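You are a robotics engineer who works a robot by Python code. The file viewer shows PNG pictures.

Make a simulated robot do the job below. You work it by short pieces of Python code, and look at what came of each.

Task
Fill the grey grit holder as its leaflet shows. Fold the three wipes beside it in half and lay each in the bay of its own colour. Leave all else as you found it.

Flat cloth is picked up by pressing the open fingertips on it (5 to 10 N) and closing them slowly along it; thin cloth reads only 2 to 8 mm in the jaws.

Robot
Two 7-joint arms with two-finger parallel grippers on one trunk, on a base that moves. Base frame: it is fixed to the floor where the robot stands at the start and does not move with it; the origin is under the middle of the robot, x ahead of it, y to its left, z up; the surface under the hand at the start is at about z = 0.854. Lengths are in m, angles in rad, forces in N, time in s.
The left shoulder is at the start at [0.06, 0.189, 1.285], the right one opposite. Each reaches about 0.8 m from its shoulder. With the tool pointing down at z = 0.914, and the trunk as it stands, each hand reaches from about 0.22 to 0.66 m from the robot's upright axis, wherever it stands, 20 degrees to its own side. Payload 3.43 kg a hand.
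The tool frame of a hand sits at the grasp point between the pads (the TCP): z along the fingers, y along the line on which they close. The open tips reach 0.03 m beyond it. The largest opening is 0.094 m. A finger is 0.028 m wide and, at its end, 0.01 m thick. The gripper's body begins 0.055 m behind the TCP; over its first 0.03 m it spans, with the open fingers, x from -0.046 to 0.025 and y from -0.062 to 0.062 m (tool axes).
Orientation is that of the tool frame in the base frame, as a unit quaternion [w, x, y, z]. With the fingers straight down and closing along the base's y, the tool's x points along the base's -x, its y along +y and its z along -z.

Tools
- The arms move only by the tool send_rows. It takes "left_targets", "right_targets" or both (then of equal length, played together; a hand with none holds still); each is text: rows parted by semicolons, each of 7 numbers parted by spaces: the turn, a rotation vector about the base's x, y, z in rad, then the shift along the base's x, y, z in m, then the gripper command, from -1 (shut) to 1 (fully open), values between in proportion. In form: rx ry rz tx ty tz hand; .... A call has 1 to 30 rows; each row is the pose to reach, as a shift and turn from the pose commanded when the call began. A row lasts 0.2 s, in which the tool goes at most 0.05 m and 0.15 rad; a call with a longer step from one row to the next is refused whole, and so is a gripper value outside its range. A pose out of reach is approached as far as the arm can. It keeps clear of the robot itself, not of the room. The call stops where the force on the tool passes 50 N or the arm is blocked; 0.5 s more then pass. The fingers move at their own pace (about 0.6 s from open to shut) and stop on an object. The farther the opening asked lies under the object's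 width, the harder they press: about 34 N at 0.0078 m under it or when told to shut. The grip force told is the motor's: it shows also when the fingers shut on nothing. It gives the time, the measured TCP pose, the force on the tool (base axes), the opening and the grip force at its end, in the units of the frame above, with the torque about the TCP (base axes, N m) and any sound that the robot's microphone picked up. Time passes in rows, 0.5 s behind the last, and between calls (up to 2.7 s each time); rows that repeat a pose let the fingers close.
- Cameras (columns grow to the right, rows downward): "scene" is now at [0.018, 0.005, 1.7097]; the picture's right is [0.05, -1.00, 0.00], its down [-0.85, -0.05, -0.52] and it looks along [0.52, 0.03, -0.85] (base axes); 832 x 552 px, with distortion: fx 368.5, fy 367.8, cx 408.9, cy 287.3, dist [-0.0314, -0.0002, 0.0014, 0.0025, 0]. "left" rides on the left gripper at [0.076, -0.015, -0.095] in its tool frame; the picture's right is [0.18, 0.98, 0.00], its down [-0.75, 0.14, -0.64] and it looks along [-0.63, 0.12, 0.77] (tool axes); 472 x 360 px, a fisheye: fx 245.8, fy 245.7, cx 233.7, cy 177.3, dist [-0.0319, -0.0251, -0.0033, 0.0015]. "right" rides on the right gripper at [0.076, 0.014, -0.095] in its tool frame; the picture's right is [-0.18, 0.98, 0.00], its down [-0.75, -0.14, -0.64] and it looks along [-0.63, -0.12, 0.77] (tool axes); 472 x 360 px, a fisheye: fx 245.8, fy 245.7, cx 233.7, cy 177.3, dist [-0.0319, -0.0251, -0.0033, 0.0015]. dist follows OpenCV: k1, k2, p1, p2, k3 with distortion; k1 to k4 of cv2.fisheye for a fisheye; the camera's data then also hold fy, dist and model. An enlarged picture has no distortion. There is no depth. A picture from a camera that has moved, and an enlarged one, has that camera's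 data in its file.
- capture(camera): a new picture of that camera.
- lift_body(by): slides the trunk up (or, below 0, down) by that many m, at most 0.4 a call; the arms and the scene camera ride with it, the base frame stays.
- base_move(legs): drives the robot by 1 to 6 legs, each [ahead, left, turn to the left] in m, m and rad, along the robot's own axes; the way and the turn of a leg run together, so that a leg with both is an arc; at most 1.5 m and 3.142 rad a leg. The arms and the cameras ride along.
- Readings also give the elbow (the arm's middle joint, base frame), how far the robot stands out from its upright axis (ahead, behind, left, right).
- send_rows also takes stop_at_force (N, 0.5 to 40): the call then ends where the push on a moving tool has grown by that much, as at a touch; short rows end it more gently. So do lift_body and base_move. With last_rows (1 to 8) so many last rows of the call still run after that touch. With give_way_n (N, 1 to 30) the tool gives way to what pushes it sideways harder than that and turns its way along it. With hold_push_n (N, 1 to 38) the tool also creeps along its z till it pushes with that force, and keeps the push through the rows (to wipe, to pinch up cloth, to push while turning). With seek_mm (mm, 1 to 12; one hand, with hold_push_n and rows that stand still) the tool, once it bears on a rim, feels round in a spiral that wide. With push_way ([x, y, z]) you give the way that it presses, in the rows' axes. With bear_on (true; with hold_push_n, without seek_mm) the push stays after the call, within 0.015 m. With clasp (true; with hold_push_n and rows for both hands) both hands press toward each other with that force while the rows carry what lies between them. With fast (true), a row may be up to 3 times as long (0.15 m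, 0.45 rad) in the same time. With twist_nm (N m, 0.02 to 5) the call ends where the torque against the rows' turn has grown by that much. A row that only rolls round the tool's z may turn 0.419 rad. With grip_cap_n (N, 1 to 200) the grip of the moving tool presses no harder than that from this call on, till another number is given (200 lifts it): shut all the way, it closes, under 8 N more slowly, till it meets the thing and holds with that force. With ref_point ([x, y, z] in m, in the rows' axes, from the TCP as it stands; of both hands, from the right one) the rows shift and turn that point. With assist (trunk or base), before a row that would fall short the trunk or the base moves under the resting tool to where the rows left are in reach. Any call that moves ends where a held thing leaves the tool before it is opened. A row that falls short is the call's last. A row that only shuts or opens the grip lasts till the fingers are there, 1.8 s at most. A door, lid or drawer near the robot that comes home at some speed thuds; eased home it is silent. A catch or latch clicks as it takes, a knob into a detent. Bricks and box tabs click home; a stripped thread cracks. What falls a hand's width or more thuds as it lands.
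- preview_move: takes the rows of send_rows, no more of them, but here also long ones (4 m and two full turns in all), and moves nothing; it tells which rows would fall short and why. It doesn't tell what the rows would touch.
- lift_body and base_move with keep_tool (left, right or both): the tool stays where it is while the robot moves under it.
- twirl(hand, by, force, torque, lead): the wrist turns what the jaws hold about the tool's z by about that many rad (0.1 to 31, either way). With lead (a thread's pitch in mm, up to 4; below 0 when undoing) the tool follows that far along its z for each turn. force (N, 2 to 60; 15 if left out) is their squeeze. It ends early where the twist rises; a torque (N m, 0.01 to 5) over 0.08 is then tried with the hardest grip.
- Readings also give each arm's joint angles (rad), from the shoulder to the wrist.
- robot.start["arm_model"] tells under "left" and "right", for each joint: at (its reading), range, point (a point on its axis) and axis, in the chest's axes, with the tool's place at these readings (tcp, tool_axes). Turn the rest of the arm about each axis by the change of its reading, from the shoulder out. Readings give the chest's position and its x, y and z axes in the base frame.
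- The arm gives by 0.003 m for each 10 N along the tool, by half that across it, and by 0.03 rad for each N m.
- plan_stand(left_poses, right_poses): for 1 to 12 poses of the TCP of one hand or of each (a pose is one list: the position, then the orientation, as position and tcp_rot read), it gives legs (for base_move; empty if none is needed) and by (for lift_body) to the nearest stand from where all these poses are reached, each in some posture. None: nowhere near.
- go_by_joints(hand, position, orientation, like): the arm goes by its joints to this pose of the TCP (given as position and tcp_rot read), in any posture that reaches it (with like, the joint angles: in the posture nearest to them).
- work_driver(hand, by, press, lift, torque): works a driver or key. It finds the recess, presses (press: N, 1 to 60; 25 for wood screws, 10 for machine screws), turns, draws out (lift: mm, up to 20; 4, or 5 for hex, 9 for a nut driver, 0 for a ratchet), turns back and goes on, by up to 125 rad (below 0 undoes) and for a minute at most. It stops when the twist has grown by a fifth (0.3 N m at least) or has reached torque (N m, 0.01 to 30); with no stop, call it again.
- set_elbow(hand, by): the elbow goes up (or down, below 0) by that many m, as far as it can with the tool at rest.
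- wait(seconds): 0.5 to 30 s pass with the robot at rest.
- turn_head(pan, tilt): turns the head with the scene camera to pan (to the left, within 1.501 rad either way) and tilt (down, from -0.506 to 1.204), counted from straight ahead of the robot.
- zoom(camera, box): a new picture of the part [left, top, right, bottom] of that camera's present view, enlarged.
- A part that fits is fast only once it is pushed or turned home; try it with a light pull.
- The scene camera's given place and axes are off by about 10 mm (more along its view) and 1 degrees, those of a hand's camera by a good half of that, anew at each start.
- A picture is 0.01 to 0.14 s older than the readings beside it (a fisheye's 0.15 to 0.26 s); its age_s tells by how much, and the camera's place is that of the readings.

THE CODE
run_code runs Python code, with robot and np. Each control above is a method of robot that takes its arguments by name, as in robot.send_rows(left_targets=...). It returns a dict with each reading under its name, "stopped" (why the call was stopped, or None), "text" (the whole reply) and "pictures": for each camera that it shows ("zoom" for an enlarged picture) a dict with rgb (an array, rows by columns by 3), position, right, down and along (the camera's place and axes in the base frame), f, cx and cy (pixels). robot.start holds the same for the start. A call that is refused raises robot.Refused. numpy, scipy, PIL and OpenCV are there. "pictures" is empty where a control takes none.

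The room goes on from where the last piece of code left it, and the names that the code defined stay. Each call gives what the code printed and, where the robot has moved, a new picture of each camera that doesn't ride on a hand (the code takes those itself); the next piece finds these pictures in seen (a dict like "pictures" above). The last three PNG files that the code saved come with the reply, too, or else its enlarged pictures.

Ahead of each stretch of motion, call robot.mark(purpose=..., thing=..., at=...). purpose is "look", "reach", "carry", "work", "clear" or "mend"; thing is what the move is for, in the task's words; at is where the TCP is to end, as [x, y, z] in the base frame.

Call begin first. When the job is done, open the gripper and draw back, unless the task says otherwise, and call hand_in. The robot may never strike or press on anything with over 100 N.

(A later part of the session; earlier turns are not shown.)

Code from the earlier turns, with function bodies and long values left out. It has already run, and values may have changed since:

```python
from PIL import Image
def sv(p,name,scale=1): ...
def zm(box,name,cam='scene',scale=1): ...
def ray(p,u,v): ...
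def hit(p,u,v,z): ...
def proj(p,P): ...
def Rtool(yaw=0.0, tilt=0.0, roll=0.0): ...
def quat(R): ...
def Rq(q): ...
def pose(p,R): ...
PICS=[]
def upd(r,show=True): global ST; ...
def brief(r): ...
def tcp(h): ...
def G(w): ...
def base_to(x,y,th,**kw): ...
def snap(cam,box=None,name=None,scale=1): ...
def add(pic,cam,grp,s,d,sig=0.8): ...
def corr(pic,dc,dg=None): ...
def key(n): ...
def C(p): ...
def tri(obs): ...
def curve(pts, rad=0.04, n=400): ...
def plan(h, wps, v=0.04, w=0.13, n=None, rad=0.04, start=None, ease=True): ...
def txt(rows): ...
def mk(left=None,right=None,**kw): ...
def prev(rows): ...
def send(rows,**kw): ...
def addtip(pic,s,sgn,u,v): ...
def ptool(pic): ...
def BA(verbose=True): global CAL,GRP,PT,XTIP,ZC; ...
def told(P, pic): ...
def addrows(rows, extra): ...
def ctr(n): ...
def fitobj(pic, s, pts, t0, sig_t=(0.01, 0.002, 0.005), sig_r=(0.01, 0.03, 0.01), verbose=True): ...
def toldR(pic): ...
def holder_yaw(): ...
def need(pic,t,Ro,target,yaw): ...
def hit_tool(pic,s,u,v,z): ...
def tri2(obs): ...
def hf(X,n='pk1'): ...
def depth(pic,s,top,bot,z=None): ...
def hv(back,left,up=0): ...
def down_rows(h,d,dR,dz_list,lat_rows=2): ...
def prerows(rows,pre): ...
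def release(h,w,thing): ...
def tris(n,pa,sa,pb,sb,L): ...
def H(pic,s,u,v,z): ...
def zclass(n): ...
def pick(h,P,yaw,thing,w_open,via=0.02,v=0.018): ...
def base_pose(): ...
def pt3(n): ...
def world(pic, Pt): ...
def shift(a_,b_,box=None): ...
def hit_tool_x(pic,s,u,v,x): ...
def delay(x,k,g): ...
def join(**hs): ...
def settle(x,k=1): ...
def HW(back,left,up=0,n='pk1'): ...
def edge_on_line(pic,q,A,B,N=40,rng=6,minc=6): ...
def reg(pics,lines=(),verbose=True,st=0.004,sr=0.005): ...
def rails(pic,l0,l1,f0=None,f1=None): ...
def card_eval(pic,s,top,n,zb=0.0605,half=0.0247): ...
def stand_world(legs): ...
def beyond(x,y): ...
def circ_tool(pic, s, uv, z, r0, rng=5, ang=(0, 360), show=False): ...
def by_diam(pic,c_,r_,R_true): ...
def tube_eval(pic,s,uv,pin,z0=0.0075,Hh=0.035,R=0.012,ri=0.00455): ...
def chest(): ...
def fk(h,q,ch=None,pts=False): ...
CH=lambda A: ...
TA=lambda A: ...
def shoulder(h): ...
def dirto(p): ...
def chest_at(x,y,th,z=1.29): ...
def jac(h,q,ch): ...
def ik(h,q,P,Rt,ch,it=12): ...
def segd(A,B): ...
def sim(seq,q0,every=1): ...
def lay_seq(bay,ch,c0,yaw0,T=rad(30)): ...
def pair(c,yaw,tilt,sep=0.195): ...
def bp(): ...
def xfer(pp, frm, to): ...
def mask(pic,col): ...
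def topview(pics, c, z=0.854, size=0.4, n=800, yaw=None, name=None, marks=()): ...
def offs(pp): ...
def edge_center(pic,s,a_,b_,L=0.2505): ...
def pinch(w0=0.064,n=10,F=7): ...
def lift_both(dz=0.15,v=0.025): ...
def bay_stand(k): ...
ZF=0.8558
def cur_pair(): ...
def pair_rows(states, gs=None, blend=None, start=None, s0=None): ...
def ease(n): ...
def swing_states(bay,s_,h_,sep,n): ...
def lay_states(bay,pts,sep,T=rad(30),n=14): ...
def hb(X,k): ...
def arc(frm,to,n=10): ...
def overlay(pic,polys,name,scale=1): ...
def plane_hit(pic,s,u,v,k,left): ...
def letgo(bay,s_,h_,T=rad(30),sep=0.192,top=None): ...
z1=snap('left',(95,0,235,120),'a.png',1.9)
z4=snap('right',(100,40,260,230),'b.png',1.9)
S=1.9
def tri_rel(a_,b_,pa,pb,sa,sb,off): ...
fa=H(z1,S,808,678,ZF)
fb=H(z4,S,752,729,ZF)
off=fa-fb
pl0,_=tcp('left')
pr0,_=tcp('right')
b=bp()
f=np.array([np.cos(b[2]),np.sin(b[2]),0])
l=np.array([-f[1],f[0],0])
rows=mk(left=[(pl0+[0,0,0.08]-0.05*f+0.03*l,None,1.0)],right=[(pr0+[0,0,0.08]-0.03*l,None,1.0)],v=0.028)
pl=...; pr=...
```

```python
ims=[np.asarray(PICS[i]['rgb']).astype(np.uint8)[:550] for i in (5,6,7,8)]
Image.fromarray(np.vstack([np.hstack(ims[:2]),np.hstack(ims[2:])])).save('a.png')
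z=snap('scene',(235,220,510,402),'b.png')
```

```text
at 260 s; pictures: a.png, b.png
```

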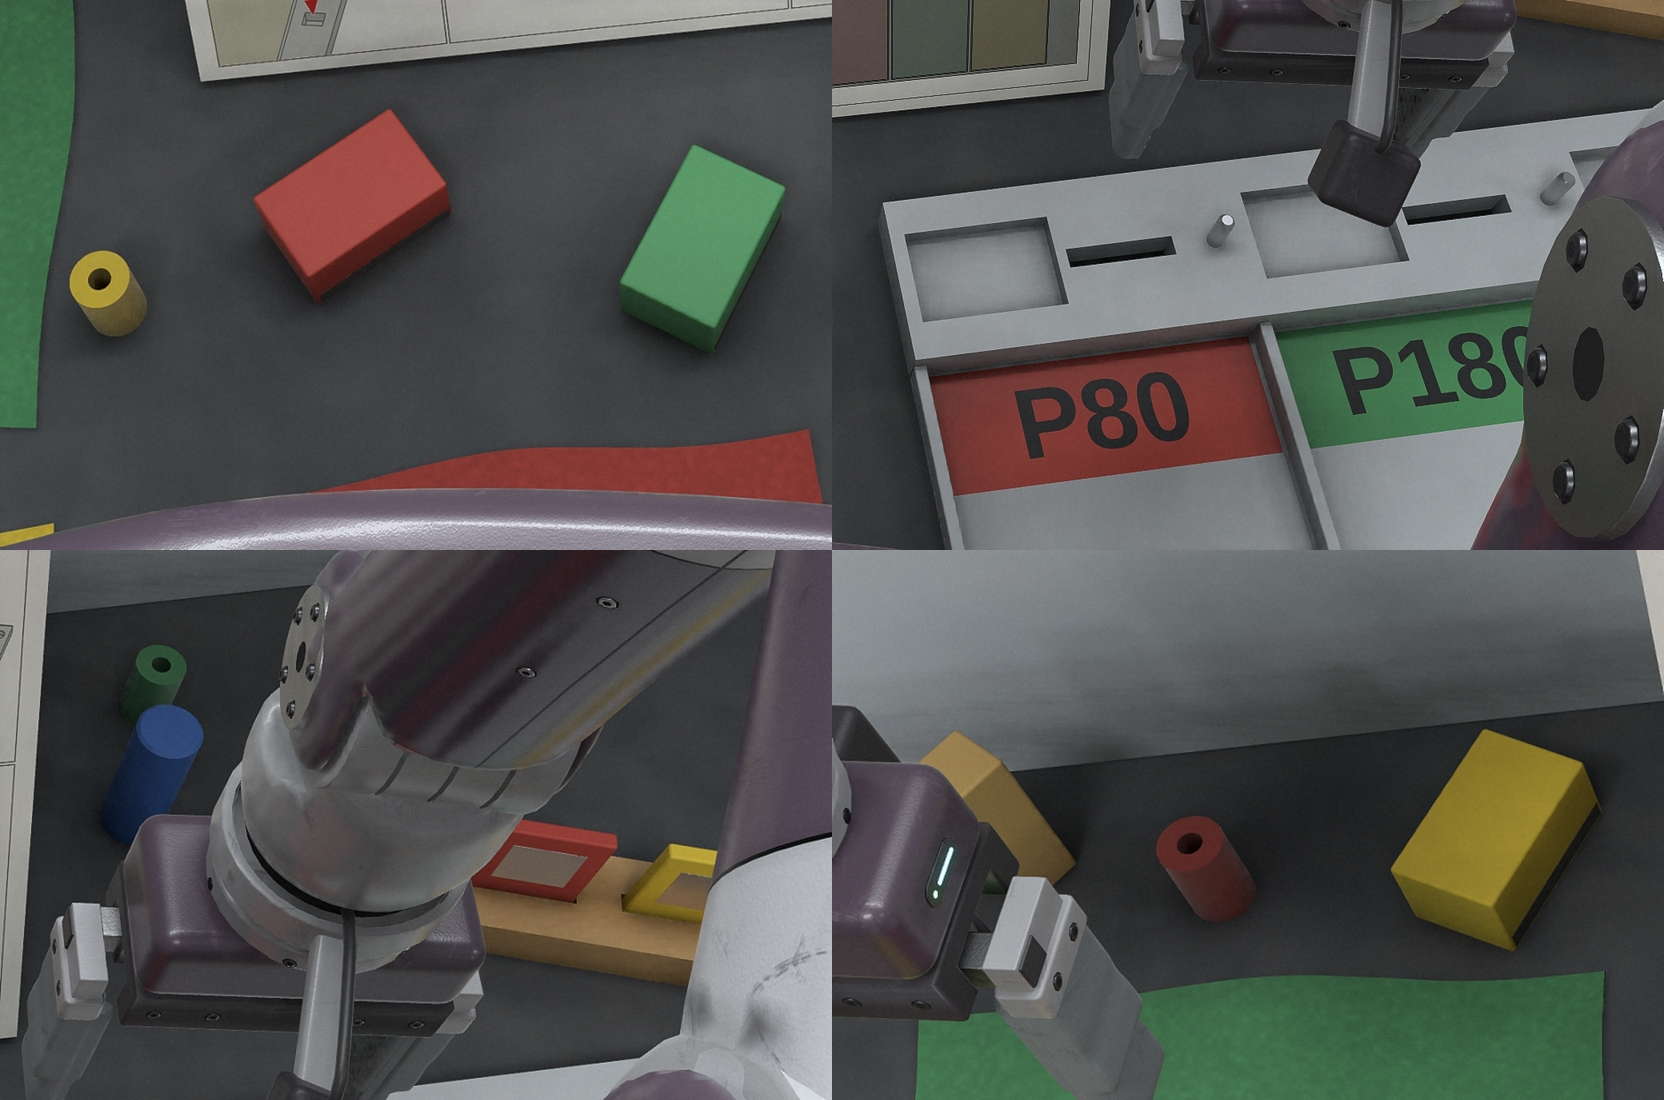

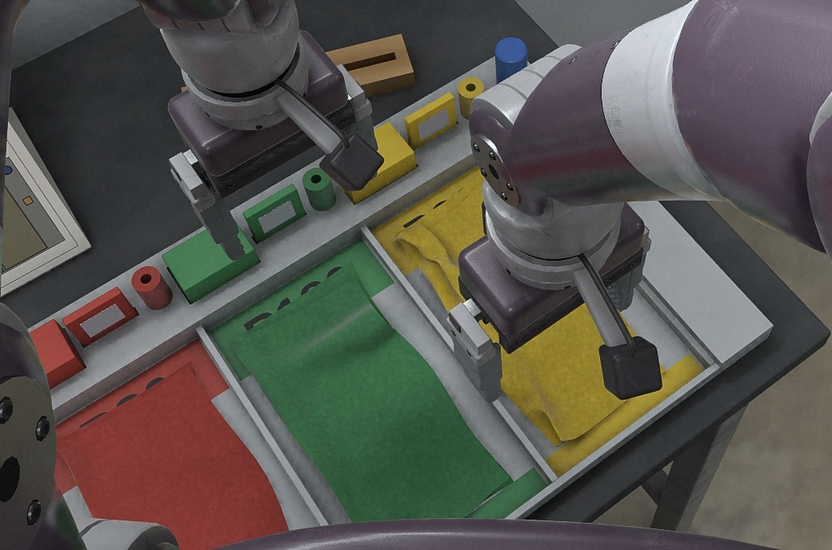

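```python
sv(PICS[1],'a.png',1.8)
```

```text
at 260 s; pictures: a.png
```

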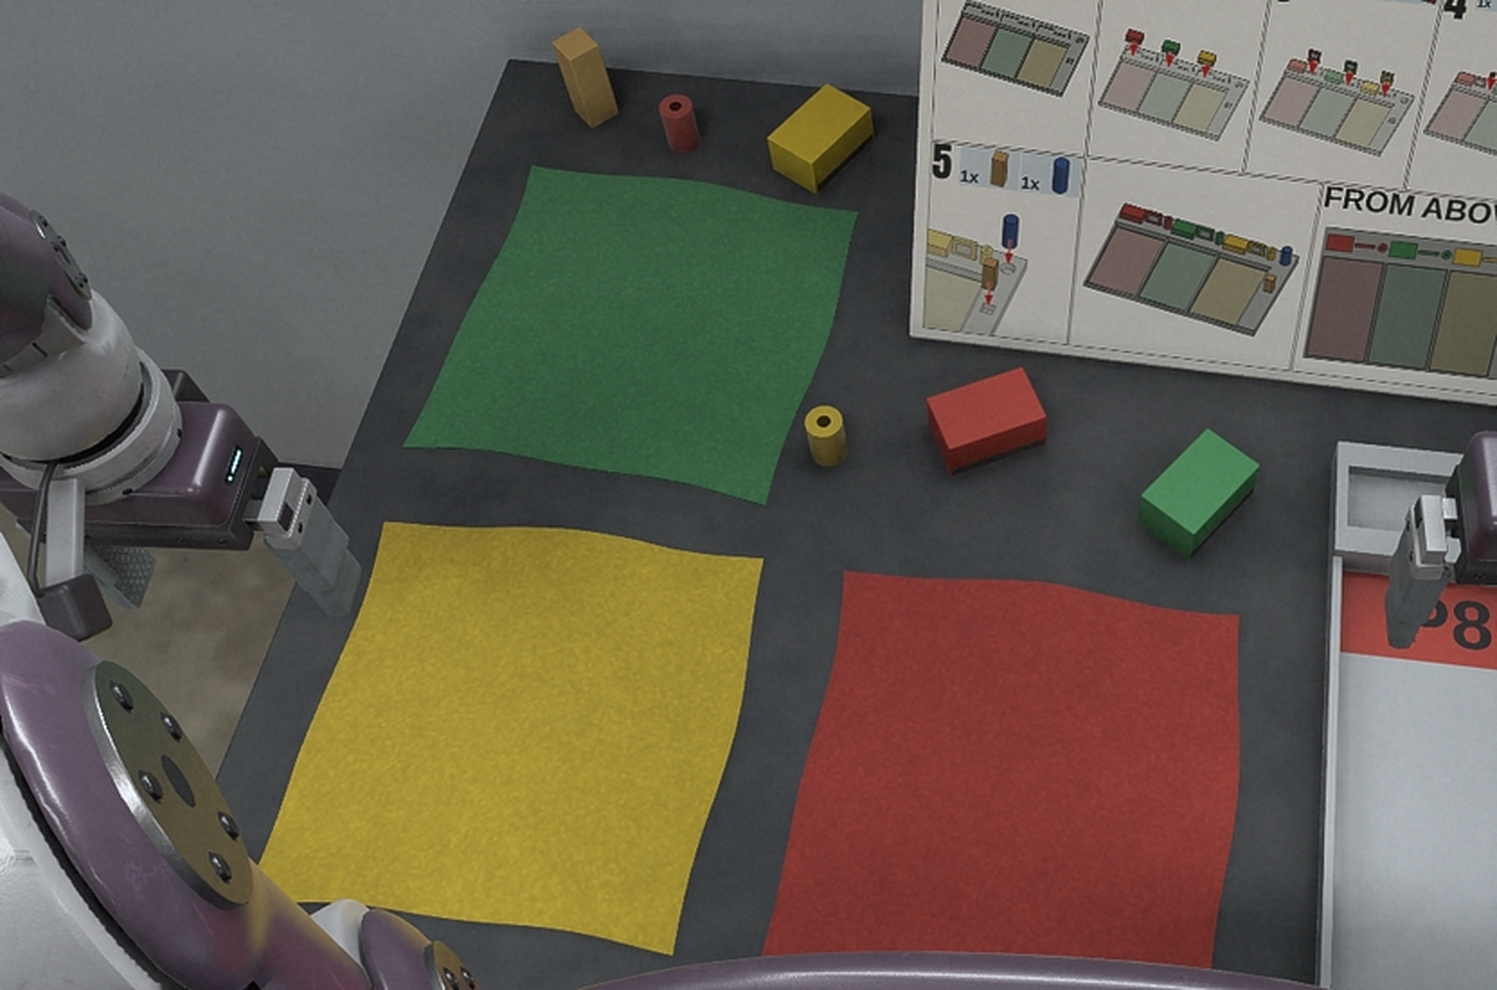

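Request:
hand_in()

```text
Handed in.
```

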